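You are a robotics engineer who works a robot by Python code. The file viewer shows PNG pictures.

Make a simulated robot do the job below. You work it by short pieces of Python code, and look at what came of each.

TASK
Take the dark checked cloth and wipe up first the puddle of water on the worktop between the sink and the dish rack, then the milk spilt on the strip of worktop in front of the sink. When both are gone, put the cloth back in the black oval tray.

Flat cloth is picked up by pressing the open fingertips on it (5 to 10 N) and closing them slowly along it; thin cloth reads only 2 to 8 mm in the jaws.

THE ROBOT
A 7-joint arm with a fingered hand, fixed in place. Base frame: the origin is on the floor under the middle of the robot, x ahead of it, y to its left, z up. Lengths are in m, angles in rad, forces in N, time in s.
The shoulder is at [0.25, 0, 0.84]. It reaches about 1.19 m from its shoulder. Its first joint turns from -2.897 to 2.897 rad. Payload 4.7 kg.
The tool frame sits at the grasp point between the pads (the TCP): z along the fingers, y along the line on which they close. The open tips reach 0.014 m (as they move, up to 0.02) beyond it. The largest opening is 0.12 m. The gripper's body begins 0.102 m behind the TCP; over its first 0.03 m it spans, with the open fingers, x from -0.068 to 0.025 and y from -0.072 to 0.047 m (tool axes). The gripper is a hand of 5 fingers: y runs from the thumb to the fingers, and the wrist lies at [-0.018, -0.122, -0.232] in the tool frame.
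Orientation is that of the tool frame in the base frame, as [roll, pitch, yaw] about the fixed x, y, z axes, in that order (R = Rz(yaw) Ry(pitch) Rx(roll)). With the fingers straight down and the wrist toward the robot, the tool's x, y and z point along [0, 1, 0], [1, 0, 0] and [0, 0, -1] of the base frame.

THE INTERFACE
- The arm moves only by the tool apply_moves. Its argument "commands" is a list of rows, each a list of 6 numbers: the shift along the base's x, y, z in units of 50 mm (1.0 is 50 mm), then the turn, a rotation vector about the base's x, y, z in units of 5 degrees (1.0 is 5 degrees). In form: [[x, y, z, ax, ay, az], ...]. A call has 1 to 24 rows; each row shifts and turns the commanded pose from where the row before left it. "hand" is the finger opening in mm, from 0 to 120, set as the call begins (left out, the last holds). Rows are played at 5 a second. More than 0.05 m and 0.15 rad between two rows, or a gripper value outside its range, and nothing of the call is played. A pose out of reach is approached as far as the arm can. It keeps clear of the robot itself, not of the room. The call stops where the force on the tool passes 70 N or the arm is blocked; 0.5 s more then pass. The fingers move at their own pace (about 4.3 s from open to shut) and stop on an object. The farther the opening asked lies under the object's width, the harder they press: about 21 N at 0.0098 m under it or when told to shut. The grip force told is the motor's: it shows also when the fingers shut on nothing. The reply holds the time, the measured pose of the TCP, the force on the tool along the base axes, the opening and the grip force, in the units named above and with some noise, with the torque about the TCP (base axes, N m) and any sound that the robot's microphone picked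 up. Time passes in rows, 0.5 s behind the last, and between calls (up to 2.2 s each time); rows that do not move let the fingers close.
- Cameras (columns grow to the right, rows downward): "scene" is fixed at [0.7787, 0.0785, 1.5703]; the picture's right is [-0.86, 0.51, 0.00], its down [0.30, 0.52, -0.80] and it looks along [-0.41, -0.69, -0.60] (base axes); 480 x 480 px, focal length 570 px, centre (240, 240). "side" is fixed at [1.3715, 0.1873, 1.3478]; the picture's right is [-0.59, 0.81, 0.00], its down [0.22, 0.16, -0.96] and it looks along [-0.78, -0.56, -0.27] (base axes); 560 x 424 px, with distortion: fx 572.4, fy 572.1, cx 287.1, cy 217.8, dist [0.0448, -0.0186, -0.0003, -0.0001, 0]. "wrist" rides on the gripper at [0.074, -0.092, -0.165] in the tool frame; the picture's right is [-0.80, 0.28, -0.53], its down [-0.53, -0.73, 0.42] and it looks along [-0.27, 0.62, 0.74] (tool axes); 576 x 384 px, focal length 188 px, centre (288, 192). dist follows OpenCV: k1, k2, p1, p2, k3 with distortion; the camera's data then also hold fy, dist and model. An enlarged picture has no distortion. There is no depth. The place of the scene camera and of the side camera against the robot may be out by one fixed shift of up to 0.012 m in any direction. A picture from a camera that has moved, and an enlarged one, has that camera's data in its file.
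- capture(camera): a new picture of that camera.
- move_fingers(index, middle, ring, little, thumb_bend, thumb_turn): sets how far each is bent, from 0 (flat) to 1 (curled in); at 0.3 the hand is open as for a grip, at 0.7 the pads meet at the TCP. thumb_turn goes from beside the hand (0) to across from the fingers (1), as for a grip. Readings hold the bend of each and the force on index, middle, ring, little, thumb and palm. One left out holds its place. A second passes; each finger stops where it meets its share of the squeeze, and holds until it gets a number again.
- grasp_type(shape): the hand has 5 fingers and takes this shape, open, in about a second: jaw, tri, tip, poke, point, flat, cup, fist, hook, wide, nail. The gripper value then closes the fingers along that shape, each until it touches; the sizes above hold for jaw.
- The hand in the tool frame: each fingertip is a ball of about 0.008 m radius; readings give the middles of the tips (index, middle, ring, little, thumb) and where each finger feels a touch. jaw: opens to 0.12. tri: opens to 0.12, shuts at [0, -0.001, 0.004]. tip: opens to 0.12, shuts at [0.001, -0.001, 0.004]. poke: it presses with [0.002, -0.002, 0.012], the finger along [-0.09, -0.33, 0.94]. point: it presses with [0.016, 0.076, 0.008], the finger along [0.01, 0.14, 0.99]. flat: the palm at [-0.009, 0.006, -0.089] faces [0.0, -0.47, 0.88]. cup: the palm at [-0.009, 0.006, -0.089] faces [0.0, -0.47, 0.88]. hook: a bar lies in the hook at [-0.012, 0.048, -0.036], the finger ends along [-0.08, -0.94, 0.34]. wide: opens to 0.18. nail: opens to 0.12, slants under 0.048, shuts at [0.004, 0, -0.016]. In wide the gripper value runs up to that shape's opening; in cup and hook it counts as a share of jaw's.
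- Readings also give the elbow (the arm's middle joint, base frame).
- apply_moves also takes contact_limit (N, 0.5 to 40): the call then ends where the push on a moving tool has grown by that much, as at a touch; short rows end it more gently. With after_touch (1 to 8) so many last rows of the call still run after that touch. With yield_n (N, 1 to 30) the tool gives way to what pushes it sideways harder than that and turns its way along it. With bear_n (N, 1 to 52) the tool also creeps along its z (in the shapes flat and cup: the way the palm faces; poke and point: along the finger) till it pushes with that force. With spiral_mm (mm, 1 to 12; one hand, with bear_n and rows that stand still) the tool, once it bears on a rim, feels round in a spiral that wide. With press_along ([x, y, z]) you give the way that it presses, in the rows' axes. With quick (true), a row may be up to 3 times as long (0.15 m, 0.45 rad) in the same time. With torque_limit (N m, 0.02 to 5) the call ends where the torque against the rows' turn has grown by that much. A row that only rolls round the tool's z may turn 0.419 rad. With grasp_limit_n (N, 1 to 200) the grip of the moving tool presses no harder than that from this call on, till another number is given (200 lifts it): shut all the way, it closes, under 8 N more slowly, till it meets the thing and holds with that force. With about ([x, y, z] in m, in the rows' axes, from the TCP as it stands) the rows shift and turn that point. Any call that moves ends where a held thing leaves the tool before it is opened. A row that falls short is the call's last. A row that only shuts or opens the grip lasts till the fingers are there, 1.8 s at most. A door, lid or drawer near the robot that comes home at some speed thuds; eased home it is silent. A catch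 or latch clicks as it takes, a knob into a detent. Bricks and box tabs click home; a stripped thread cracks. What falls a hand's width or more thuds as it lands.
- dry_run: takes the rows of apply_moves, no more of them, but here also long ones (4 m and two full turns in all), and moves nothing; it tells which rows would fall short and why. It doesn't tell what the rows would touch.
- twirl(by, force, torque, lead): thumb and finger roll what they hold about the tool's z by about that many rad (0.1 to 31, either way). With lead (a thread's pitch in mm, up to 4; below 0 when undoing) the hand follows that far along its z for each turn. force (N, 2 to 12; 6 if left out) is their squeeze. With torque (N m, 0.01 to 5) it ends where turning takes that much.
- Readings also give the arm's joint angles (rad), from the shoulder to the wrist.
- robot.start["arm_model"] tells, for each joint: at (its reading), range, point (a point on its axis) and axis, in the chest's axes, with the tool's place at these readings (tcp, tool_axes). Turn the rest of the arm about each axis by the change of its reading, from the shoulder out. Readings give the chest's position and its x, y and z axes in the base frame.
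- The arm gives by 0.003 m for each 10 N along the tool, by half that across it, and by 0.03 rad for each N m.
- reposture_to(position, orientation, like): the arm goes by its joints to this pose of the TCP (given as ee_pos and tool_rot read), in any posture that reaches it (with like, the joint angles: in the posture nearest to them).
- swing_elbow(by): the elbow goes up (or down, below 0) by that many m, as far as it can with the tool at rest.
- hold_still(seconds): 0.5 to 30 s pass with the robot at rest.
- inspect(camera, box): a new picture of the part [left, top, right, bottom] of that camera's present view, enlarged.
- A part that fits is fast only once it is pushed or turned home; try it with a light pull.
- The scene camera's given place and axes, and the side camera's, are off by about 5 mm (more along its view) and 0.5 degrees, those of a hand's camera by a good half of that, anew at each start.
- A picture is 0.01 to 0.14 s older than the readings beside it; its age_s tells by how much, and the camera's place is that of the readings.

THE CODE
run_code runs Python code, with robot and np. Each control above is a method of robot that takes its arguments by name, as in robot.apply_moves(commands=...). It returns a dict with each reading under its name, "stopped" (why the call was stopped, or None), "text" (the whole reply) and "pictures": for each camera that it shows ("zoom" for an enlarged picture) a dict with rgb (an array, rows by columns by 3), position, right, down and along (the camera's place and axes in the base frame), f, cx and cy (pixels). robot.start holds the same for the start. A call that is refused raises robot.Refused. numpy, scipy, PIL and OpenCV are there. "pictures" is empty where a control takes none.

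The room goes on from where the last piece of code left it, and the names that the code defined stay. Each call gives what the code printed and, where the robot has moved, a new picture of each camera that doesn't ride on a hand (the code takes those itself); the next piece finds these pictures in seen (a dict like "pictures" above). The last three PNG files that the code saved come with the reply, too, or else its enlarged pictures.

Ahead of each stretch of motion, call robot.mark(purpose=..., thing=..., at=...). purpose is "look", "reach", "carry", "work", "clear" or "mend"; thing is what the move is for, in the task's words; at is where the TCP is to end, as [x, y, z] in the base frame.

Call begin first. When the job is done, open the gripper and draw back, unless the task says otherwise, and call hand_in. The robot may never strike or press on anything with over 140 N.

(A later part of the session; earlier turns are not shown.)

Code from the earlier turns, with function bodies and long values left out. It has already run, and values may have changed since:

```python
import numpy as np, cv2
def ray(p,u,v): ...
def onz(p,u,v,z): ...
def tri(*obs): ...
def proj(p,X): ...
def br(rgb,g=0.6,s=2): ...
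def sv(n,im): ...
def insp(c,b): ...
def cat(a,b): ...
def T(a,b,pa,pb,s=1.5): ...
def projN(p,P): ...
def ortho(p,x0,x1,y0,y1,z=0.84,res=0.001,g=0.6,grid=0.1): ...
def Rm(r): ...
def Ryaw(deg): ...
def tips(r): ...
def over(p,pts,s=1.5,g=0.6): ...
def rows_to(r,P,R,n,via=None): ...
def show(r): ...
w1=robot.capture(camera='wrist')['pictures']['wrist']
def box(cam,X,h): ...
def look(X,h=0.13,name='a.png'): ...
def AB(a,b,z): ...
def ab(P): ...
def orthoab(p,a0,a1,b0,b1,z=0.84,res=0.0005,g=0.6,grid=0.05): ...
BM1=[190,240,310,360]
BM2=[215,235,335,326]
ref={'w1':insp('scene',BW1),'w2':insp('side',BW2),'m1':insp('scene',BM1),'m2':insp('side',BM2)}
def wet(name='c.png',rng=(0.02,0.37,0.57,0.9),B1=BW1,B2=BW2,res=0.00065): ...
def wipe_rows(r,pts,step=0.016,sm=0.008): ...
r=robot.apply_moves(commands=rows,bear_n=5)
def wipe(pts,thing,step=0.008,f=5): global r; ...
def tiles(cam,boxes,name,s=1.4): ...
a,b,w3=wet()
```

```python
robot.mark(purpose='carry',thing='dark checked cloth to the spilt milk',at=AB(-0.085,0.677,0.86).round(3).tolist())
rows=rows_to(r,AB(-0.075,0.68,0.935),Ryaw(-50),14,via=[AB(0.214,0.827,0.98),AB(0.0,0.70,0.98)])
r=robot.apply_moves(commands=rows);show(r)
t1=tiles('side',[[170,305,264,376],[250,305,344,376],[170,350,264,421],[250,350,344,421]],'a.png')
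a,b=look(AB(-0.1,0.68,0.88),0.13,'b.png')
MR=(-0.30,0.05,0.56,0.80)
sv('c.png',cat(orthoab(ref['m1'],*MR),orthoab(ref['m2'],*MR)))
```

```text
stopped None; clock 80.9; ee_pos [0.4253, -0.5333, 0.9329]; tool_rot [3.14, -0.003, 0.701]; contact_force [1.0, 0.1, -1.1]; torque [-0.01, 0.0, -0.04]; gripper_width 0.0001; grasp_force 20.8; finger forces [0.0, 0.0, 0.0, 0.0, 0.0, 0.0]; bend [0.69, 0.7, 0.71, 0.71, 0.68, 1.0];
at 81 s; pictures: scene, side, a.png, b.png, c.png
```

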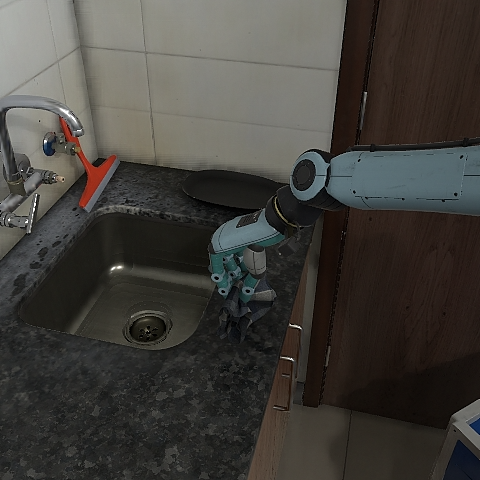

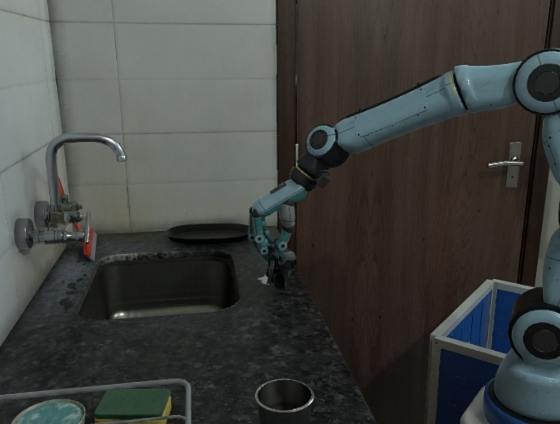

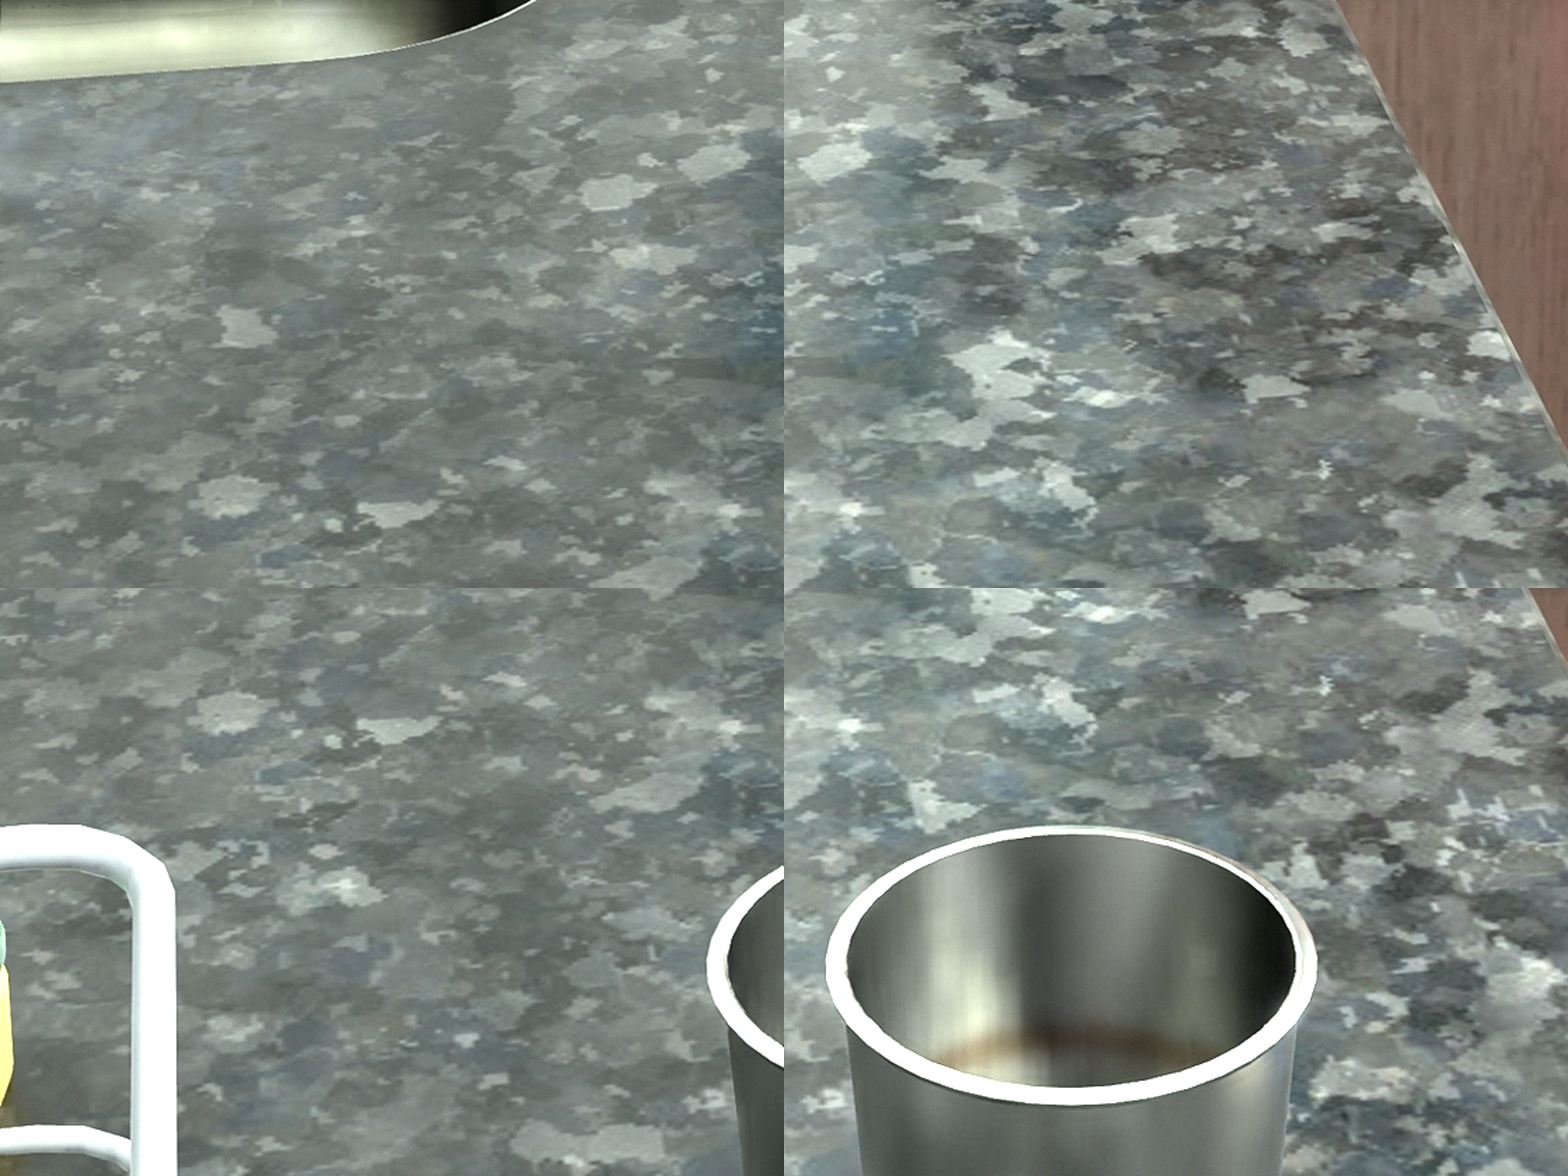

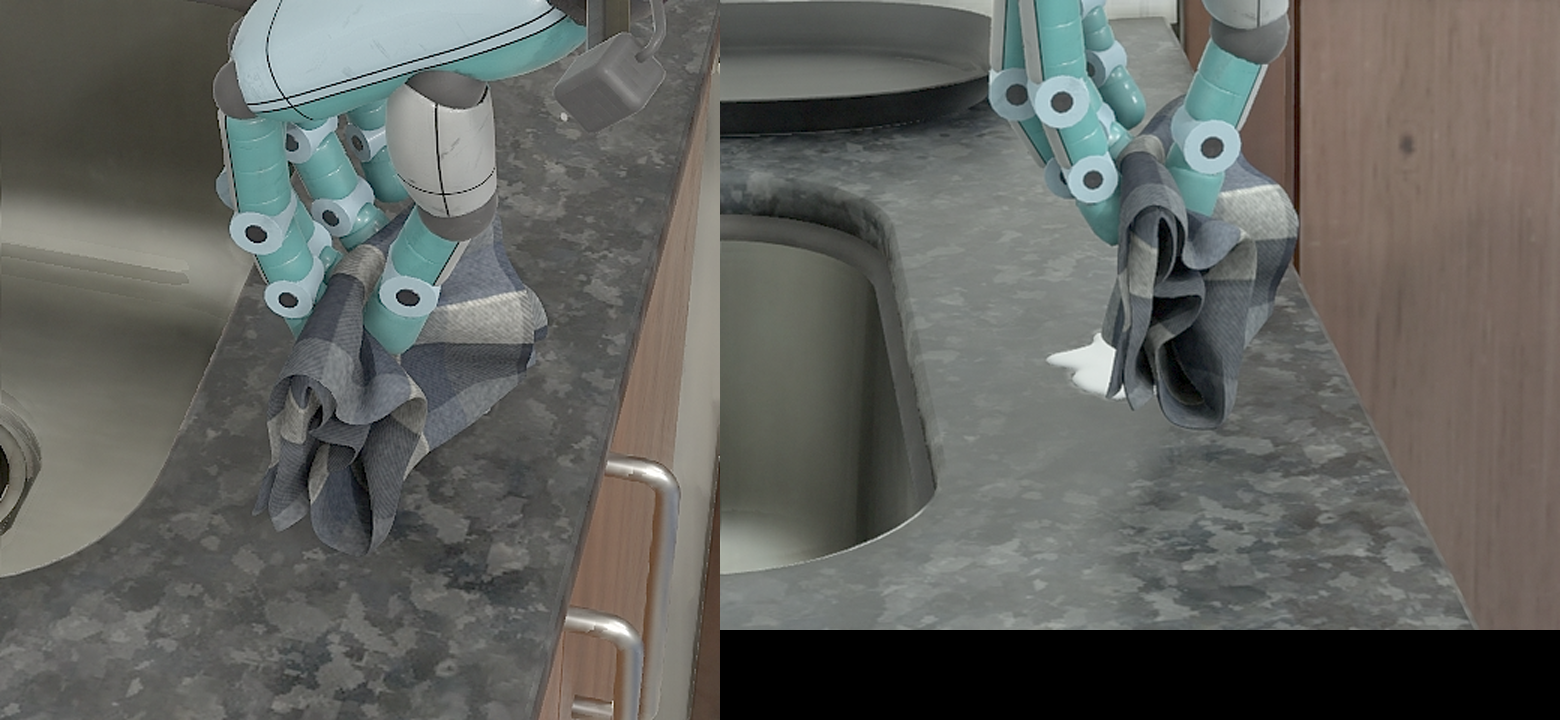

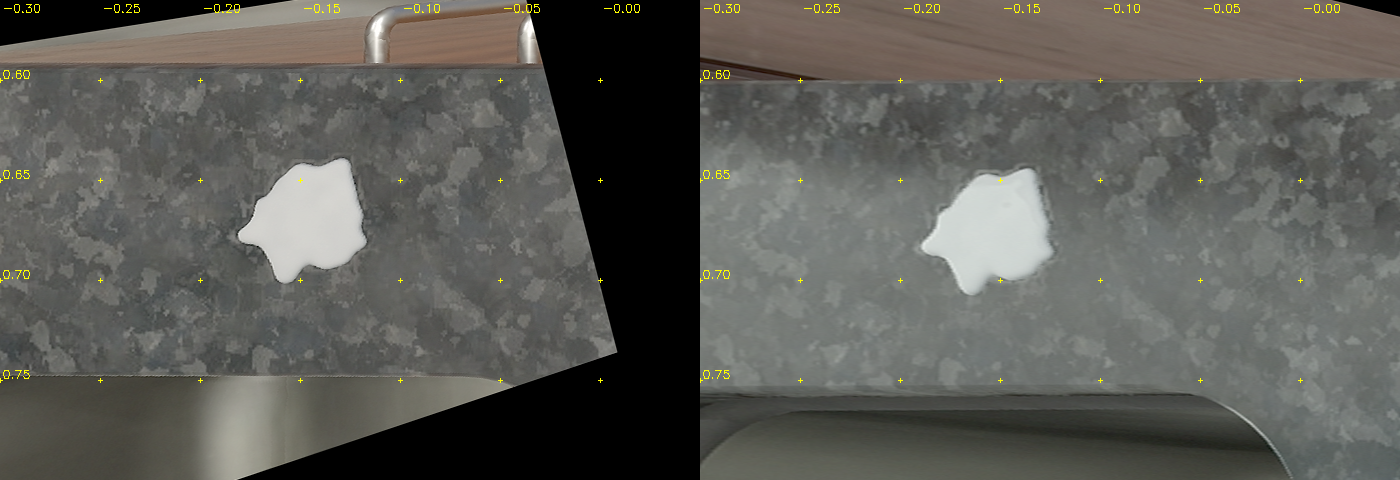

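```python
robot.mark(purpose='carry',thing='dark checked cloth to the spilt milk',at=AB(-0.095,0.676,0.86).round(3).tolist())
rows=rows_to(r,AB(-0.095,0.676,0.872),Ryaw(-50),6,via=[AB(-0.09,0.688,0.91)])
r=robot.apply_moves(commands=rows);show(r)
r=robot.apply_moves(commands=[[0,0,-0.1,0,0,0]]*4,contact_limit=3);show(r);print(ab(r['ee_pos']))
a,b=look(AB(-0.12,0.68,0.86),0.13,'b.png')
if r['stopped']:
    wipe([(-0.13,0.685),(-0.185,0.685),(-0.185,0.665),(-0.06,0.668)],'spilt milk',step=0.0055)
a,b,w3=wet(rng=MR,B1=BM1,B2=BM2);a,b=look(AB(-0.12,0.68,0.86),0.13)
```

```text
stopped None; clock 82.9; ee_pos [0.4119, -0.5481, 0.8736]; tool_rot [3.138, 0.005, 0.699]; contact_force [-0.2, -0.3, 1.7]; torque [0.01, 0.02, 0.02]; gripper_width 0.0001; grasp_force 21.2; finger forces [0.0, 0.0, 0.1, 0.0, 0.0, 0.1]; bend [0.69, 0.7, 0.71, 0.71, 0.68, 1.0]; 
stopped stopped in row 4: the force on the tool changed by as much as was asked; the commanded pose now lies on the row's line, as far along as the tool got; clock 84.4; ee_pos [0.4133, -0.5492, 0.8654]; tool_rot [3.138, 0.006, 0.702]; contact_force [-0.1, 0.7, 1.9]; torque [0.0, 0.01, 0.01]; gripper_width 0.0001; grasp_force 20.5; finger forces [0.0, 0.0, 0.0, 0.0, 0.1, 0.0]; bend [0.69, 0.7, 0.71, 0.71, 0.68, 1.0]; 
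[-0.0961  0.6806  0.8654]
89.1 None [-0.1702  0.6649  0.8606] [-0.7, -3.2, 3.9] 0.0001
93.6 None [-0.0607  0.6654  0.8614] [-1.5, -0.6, 5.6] 0.0001
at 94 s; pictures: scene, side, b.png, c.png, a.png
```

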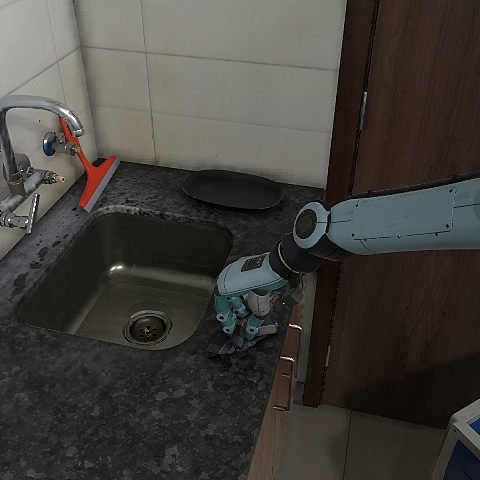

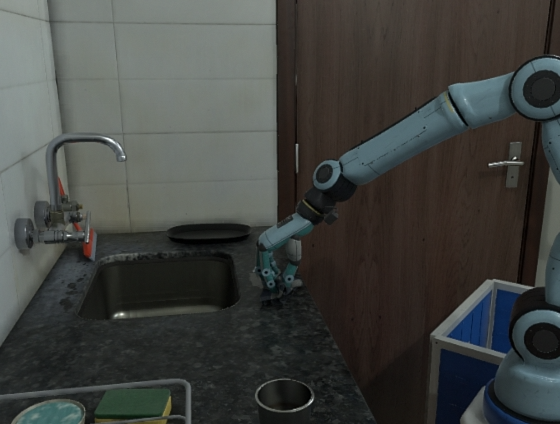

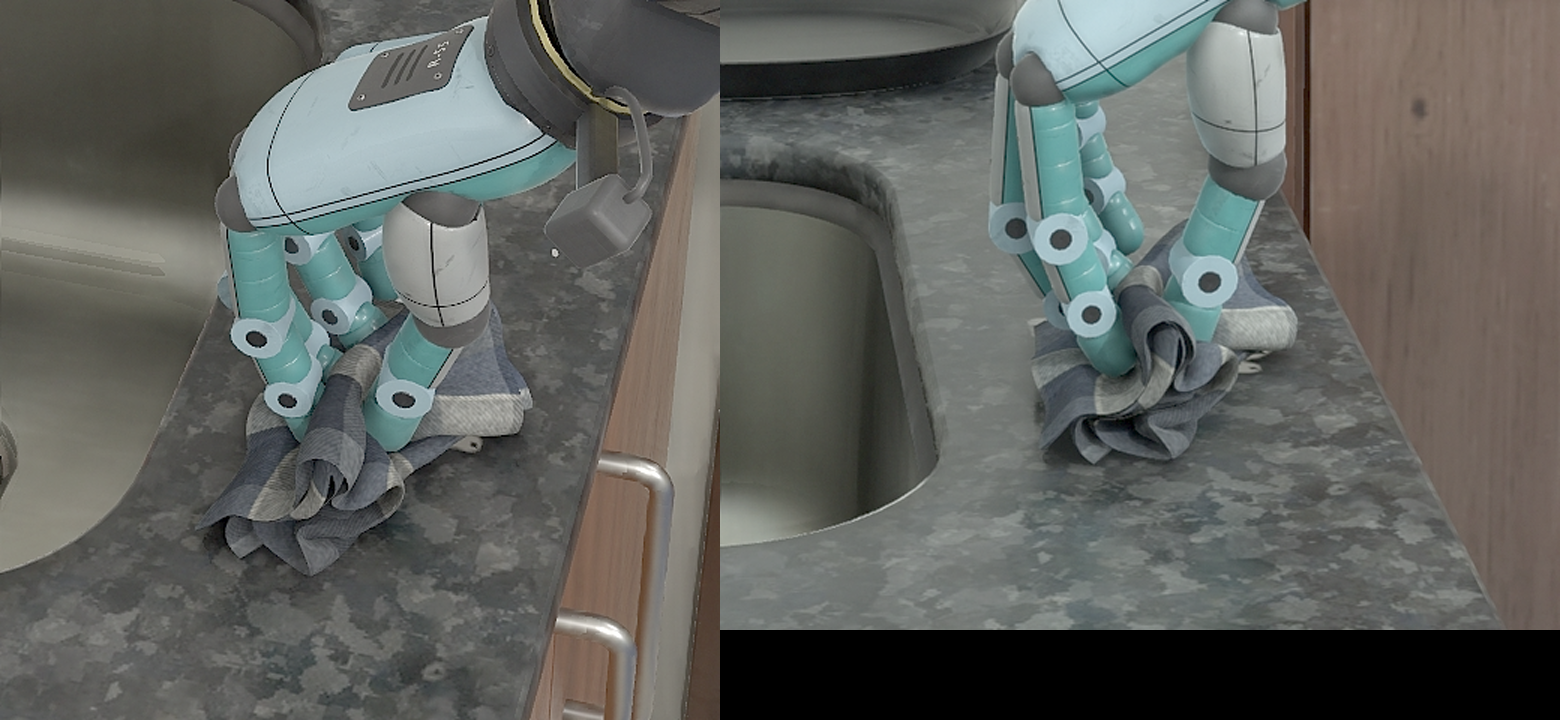

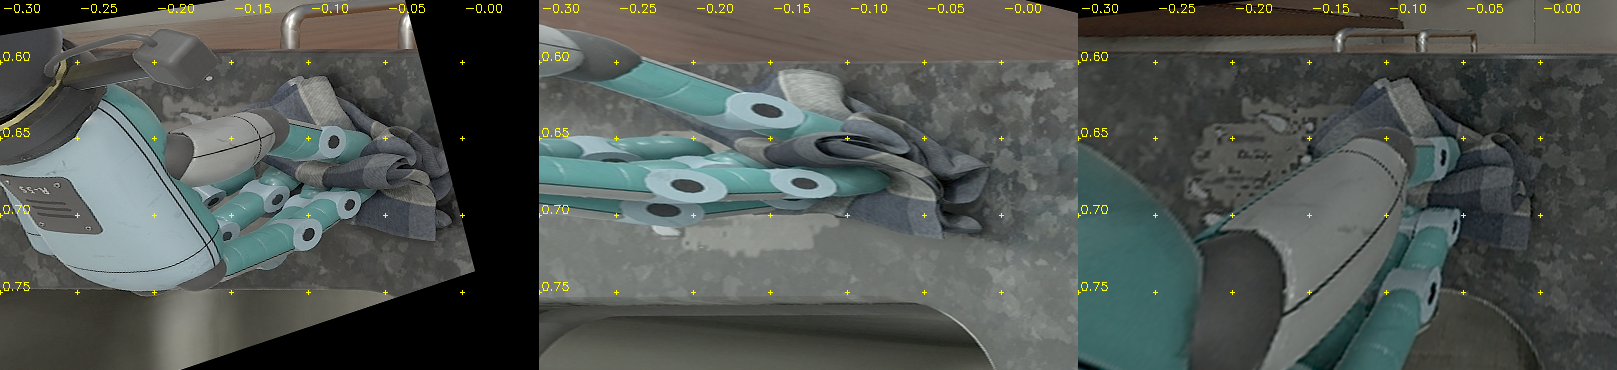

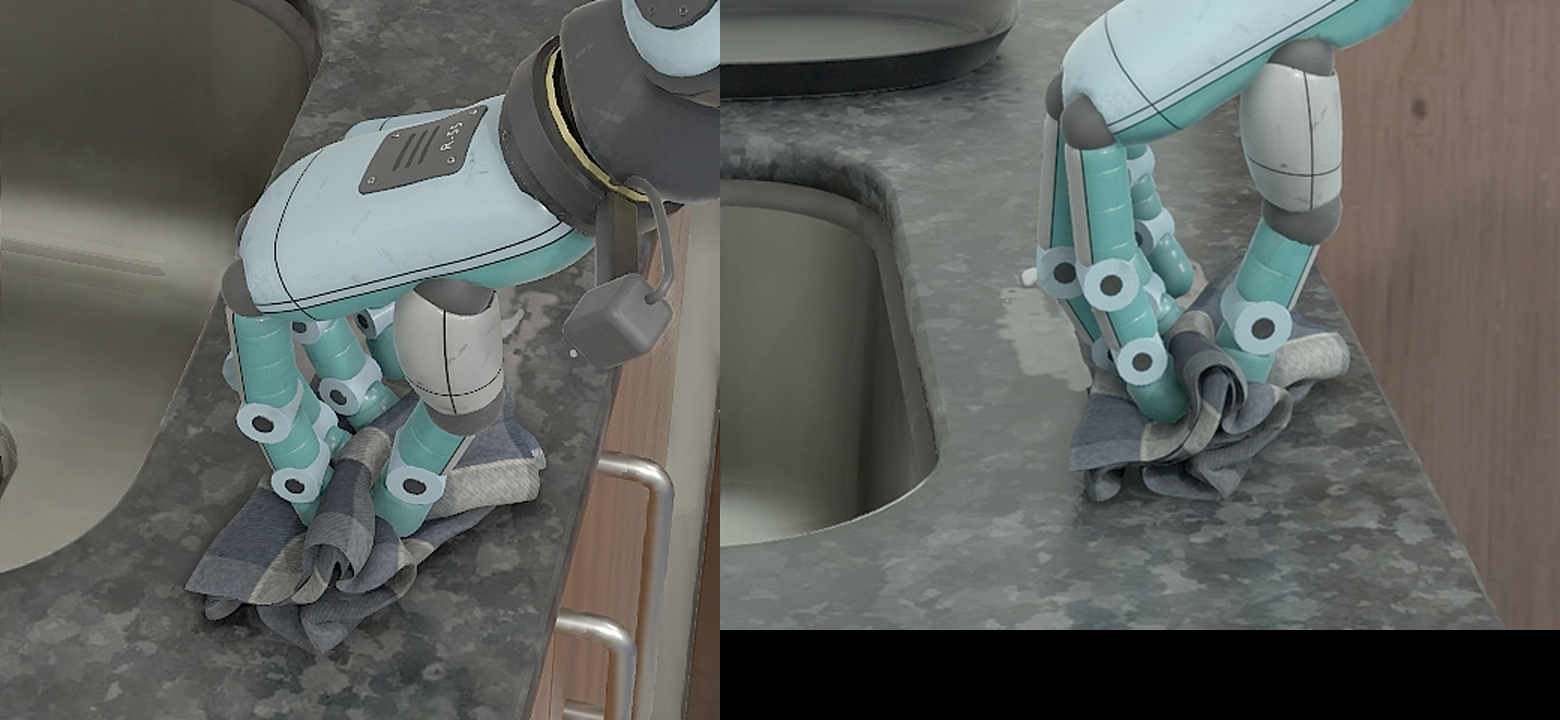

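```python
u,v=proj(w3,AB(-0.17,0.66,0.84));print(u,v)
zz=insp('wrist',[int(u-75),284,int(u+75),384])
sv('a.png',over(zz,[],2));sv('b.png',over(insp('side',[235,250,329,321]),[],2))
sv('c.png',orthoab(zz,*MR,res=0.0003))
```

```text
345.4225201251361 275.28746094995375
at 94 s; pictures: a.png, b.png, c.png
```

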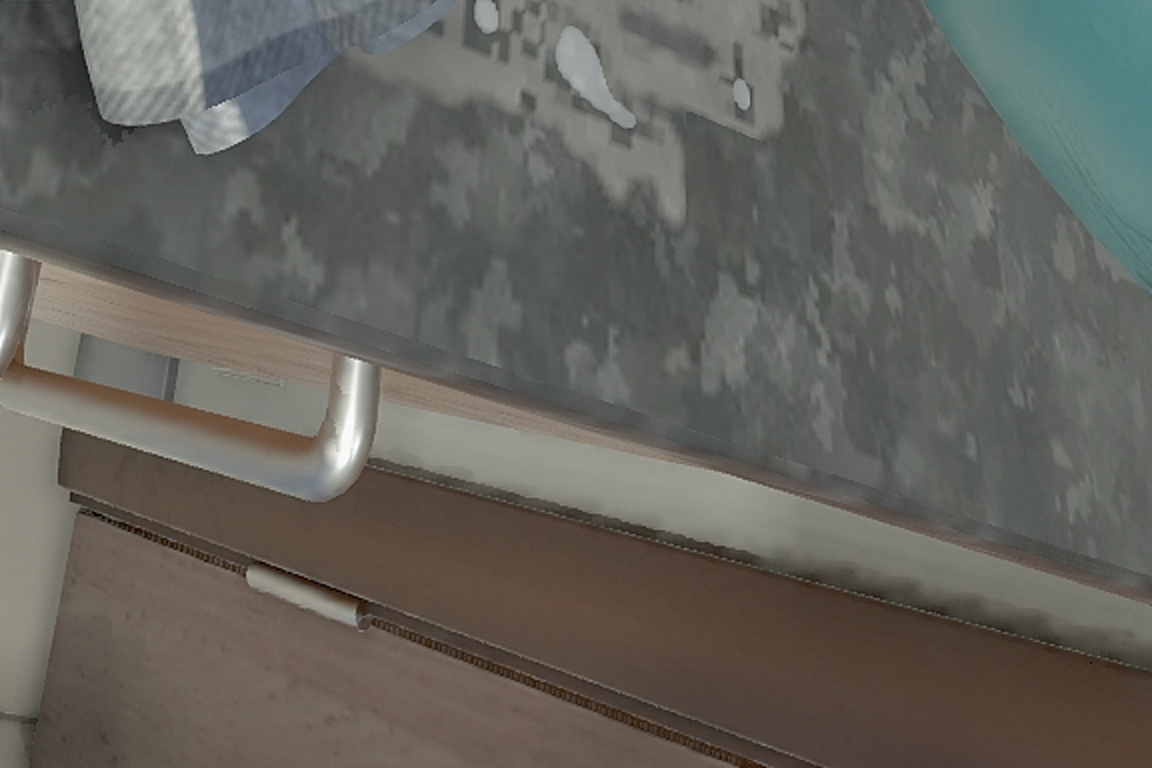

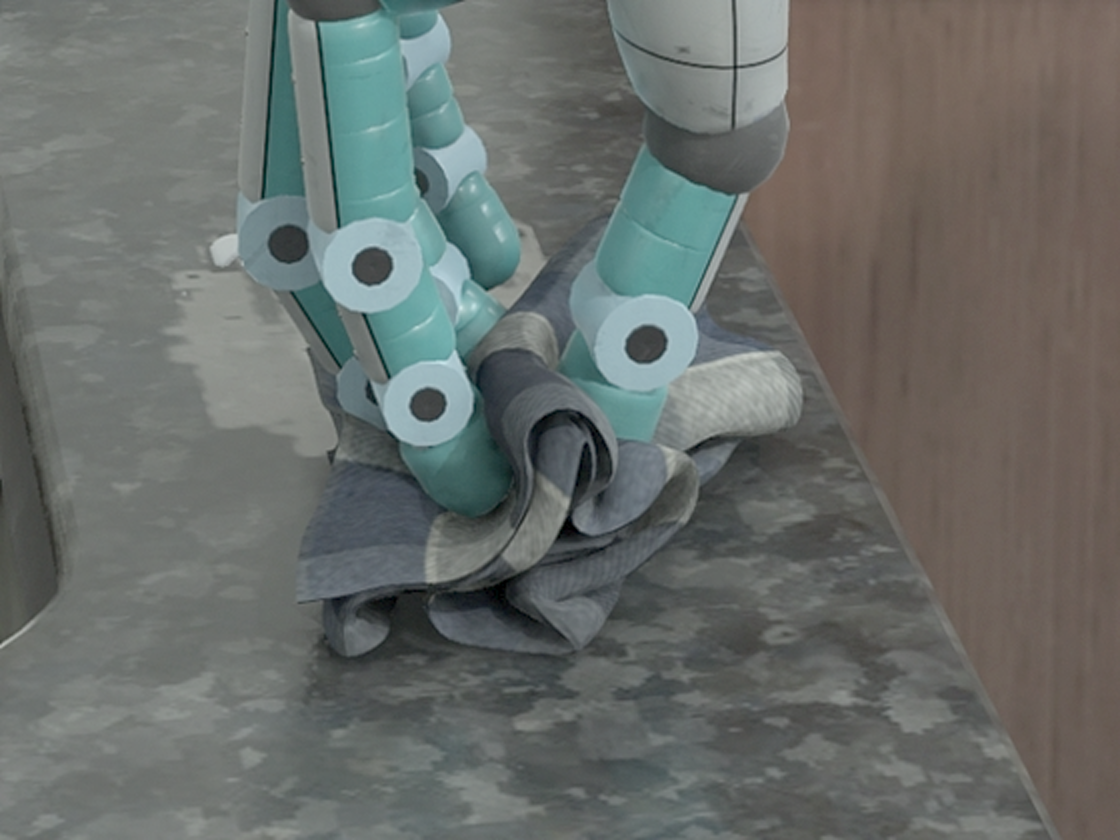

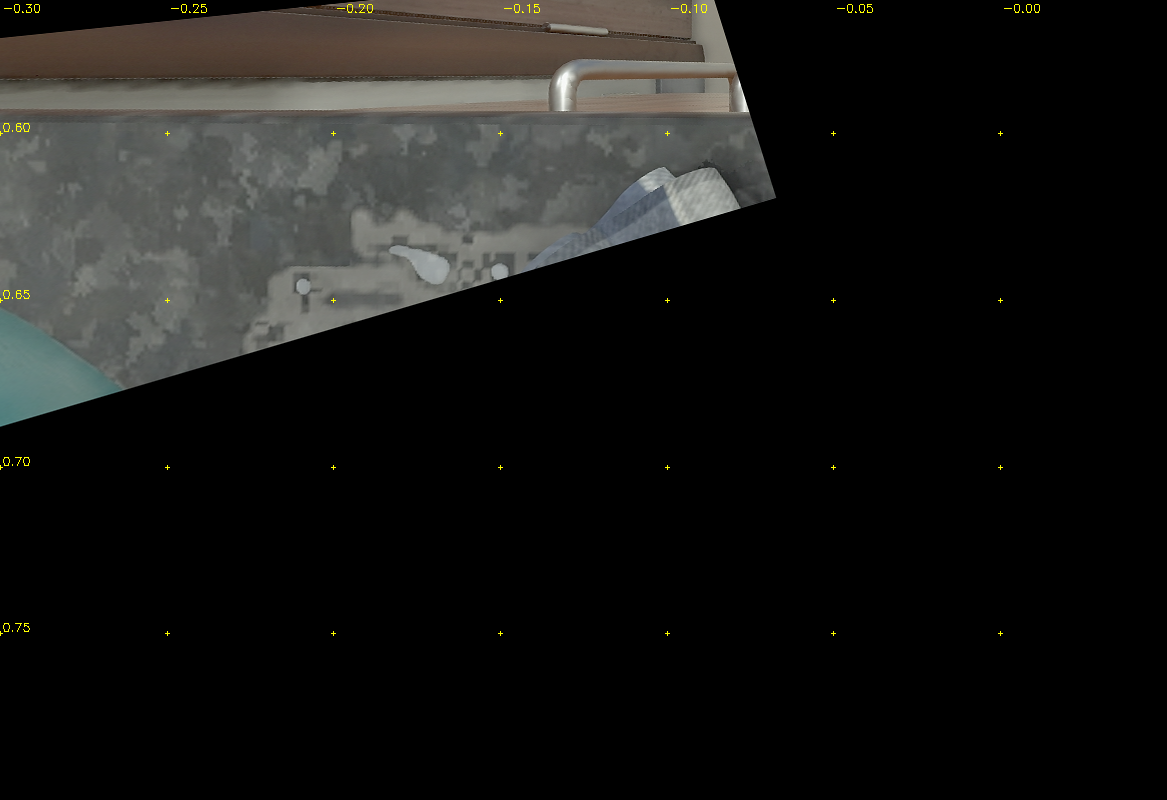

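```python
wipe([(-0.095,0.703),(-0.225,0.703),(-0.225,0.648),(-0.10,0.645),(-0.10,0.675),(-0.255,0.675)],'spilt milk',step=0.007,f=7)
MR=(-0.33,0.02,0.56,0.80)
a,b,w3=wet(rng=MR,B1=BM1,B2=BM2);a,b=look(AB(-0.16,0.68,0.85),0.13);sv('b.png',over(w3,[],2))
```

```text
97.9 None [-0.1753  0.7051  0.8589] [1.1, 2.8, 6.4] 0.0001
102.3 None [-0.1834  0.649   0.8595] [-2.9, -2.1, 6.8] 0.0001
106.8 None [-0.126   0.6767  0.8589] [2.3, 2.6, 7.2] 0.0001
110.9 None [-0.251   0.6758  0.8593] [1.9, 1.4, 6.2] 0.0001
at 111 s; pictures: scene, side, c.png, a.png, b.png
```

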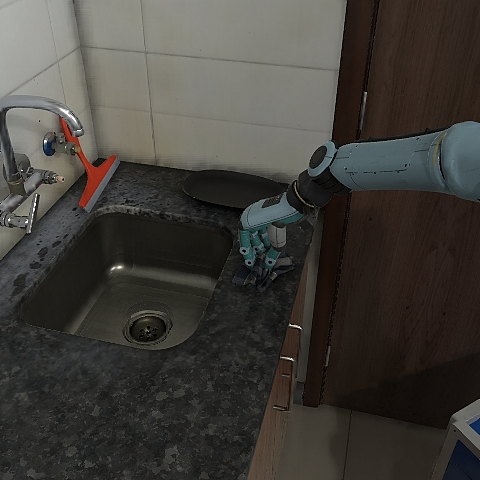

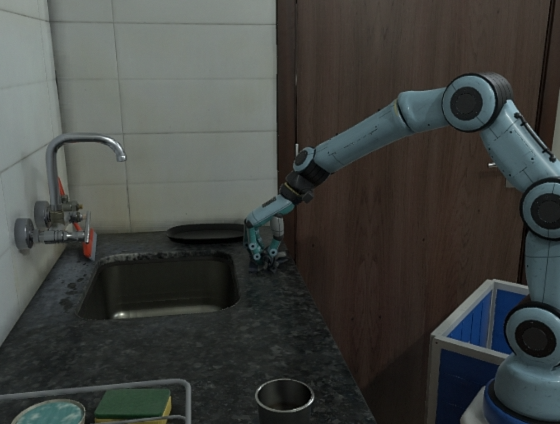

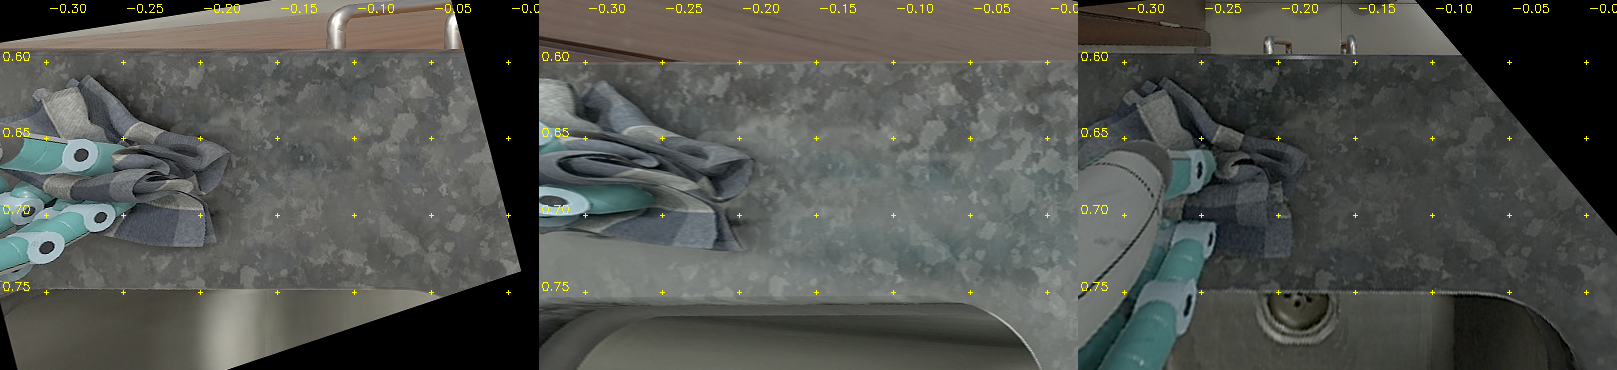

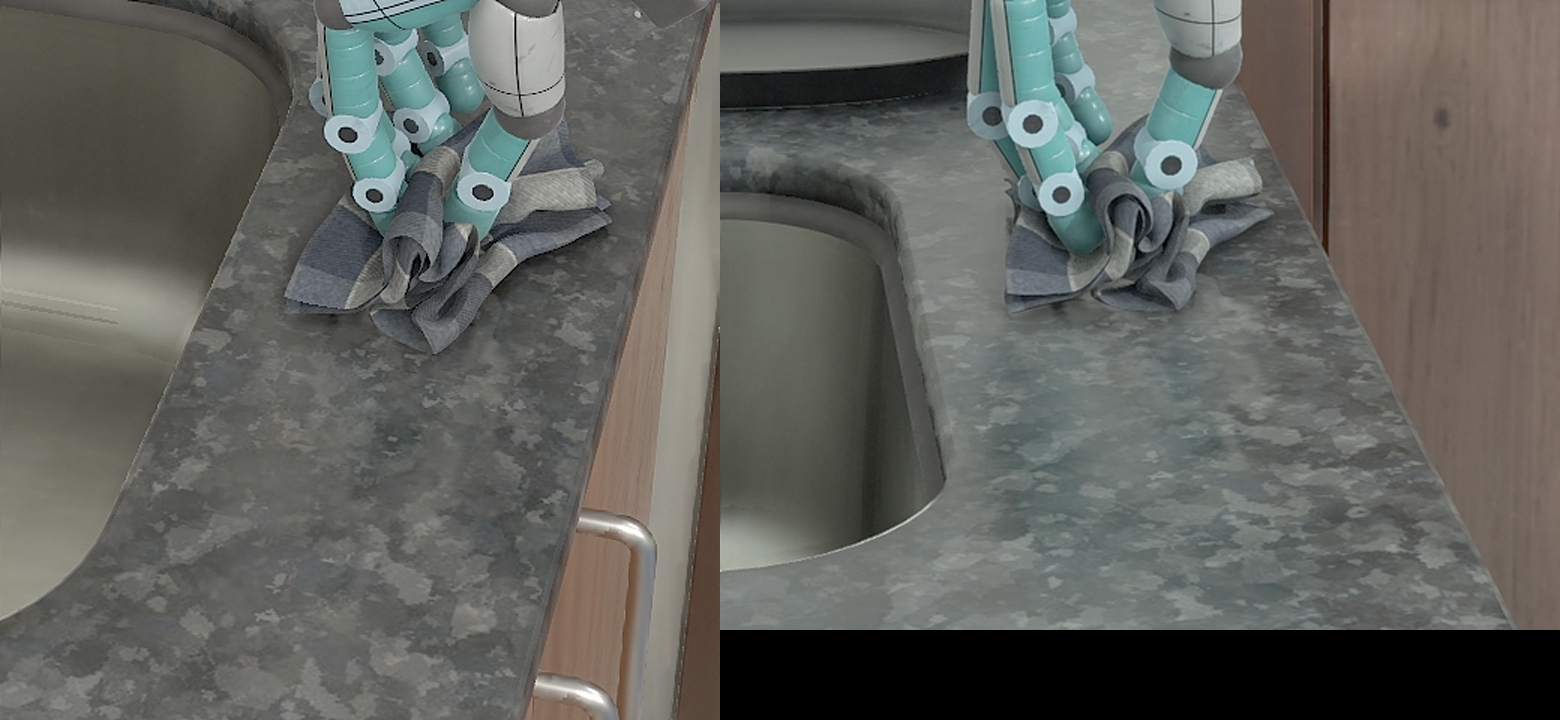

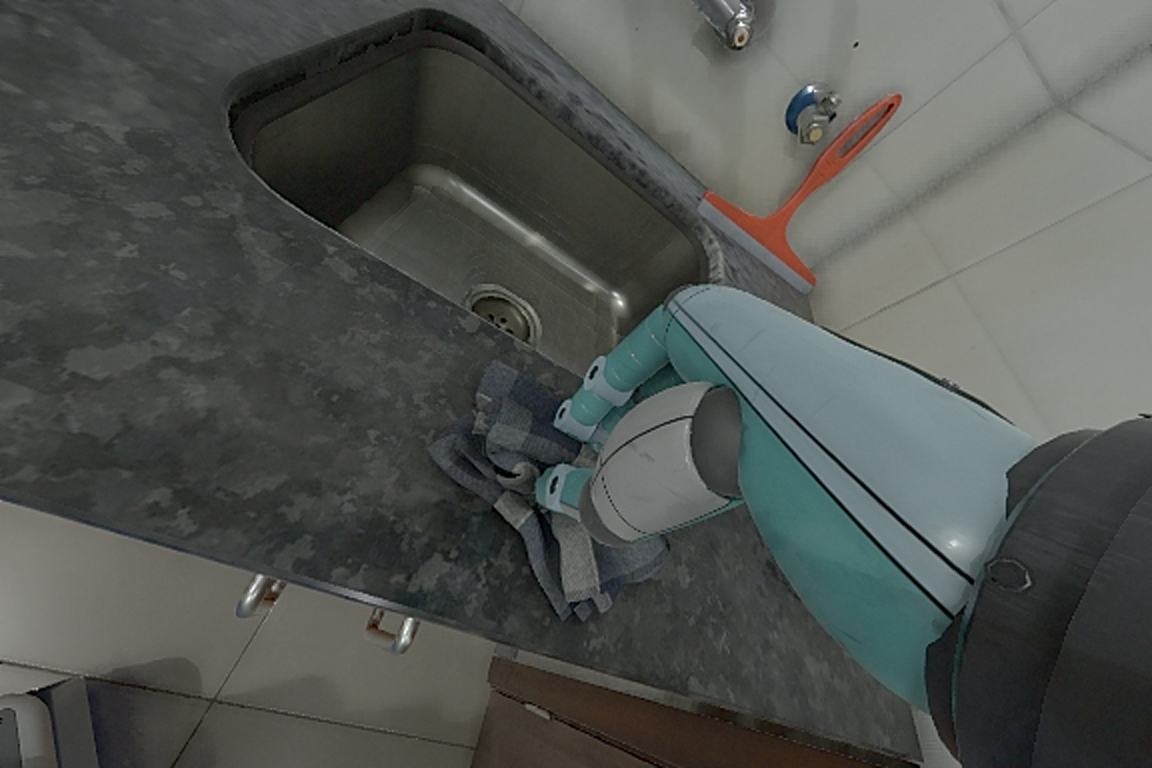

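```python
def avg(cam,B,n=4):
    ps=[insp(cam,B) for _ in range(n)];p=dict(ps[0]);p['rgb']=np.mean([q['rgb'].astype(float) for q in ps],0);return p
def diffim(p,q,rng,res=0.0005):
    A=orthoab(p,*rng,res=res,g=1,grid=0).astype(float);B=orthoab(q,*rng,res=res,g=1,grid=0).astype(float)
    m=(B.mean(2)>10)&(B.mean(2)<110);k=np.median(A.mean(2)[m]/B.mean(2)[m])
    D=cv2.GaussianBlur(A/k-B,(0,0),1.2)
    return np.clip(128+D*7,0,255).astype(np.uint8)
def cmpm(name='a.png'):
    p=avg('scene',BM1);q=avg('side',BM2)
    sv(name,np.vstack([cat(orthoab(ref['m1'],*MR),orthoab(p,*MR)),cat(diffim(q,ref['m2'],MR),diffim(p,ref['m1'],MR))]));return p,q
pm1,qm1=cmpm()
```

```text
at 111 s; pictures: a.png
```

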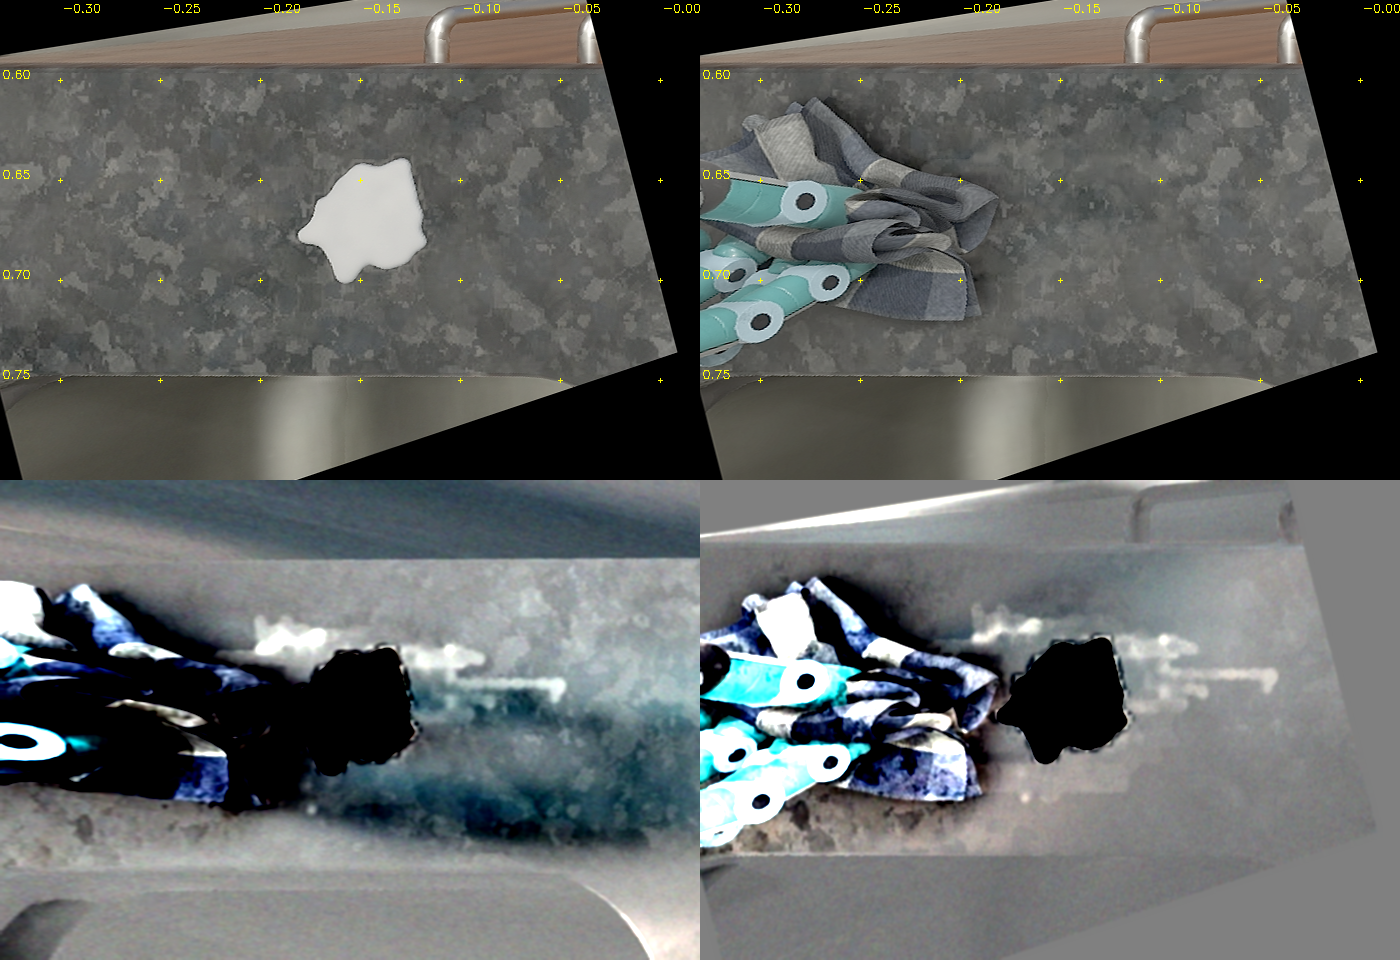

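```python
wipe([(-0.225,0.636),(-0.07,0.636),(-0.03,0.655),(-0.06,0.662),(-0.225,0.662),(-0.222,0.708),(-0.105,0.708),(-0.07,0.67),(-0.085,0.64),(-0.21,0.638),(-0.295,0.675)],'spilt milk',step=0.0105,f=7)
pm2,qm2=cmpm();a,b=look(AB(-0.2,0.68,0.85),0.13,'b.png')
```

```text
115.7 None [-0.0543  0.6442  0.8579] [-2.7, -0.9, 6.7] 0.0001
120.5 None [-0.2246  0.6751  0.8579] [-0.1, 3.2, 7.4] 0.0001
125.3 None [-0.0849  0.6473  0.8576] [3.9, -0.1, 8.2] 0.0002
130.1 None [-0.2944  0.6754  0.8572] [1.1, 1.8, 7.5] 0.0002
at 130 s; pictures: scene, side, a.png, b.png
```

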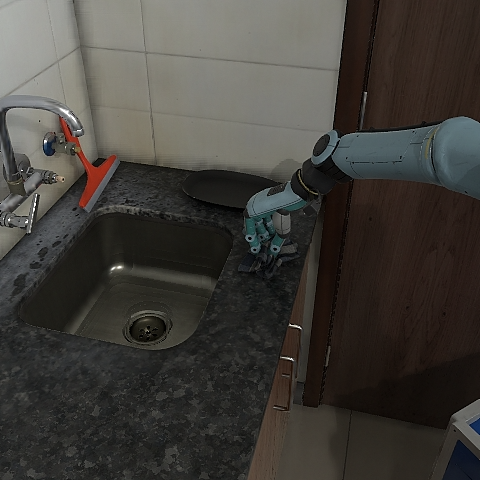

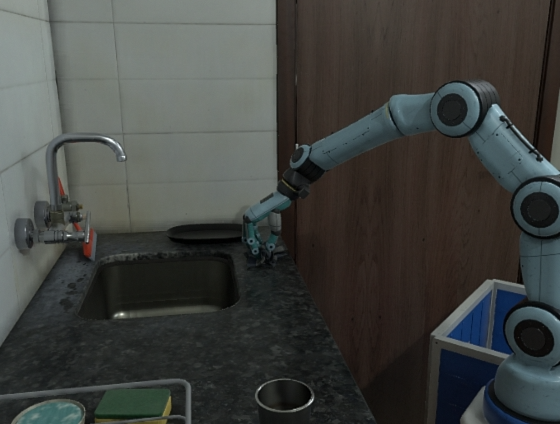

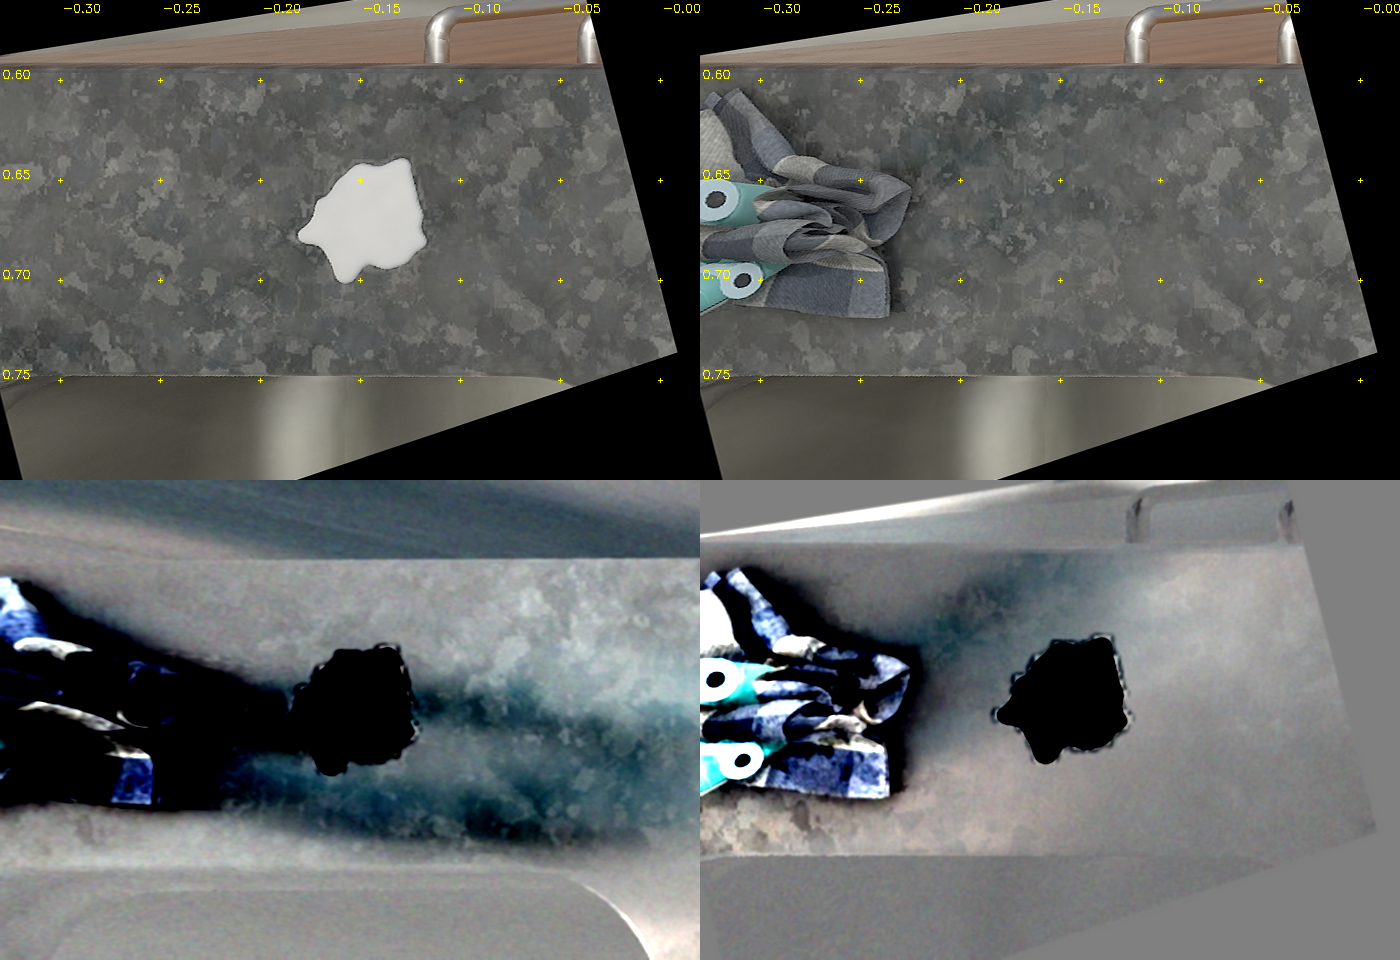

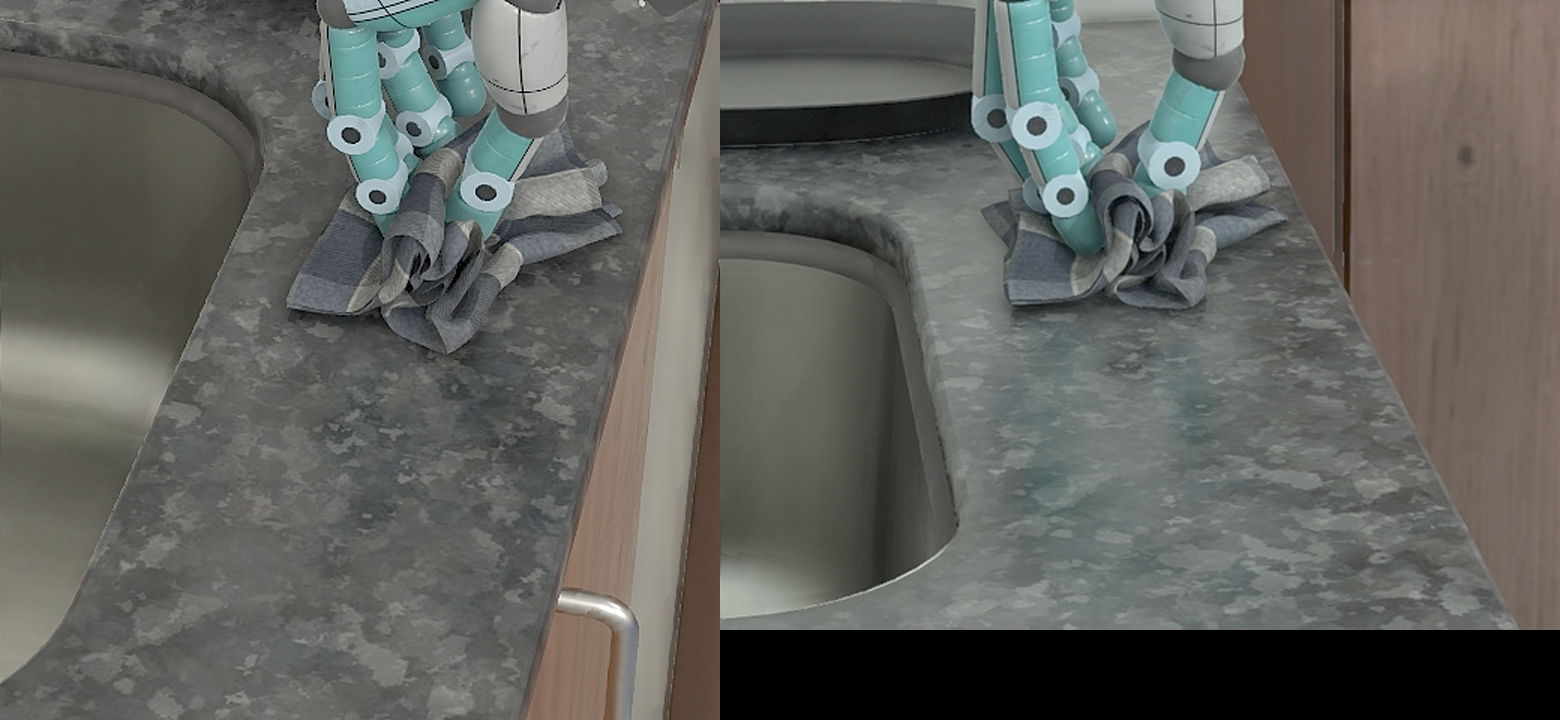

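```python
p=avg('scene',[210,265,290,345])
sv('a.png',cat(cv2.resize(np.clip(p['rgb']*2.5,0,255).astype(np.uint8),None,fx=1.6,fy=1.6,interpolation=cv2.INTER_CUBIC),diffim(pm1,pm2,MR)))
t=insp('scene',[170,130,300,260]);TR=(-0.65,-0.38,0.65,0.98)
sv('b.png',cat(cat(orthoab(t,*TR,z=0.862),orthoab(w1,*TR,z=0.862)),orthoab(insp('side',[155,195,265,265]),*TR,z=0.862)))
w4=robot.capture(camera='wrist')['pictures']['wrist'];sv('c.png',orthoab(w4,-0.42,-0.02,0.56,0.8,z=0.845,res=0.0004))
```

```text
at 130 s; pictures: a.png, b.png, c.png
```

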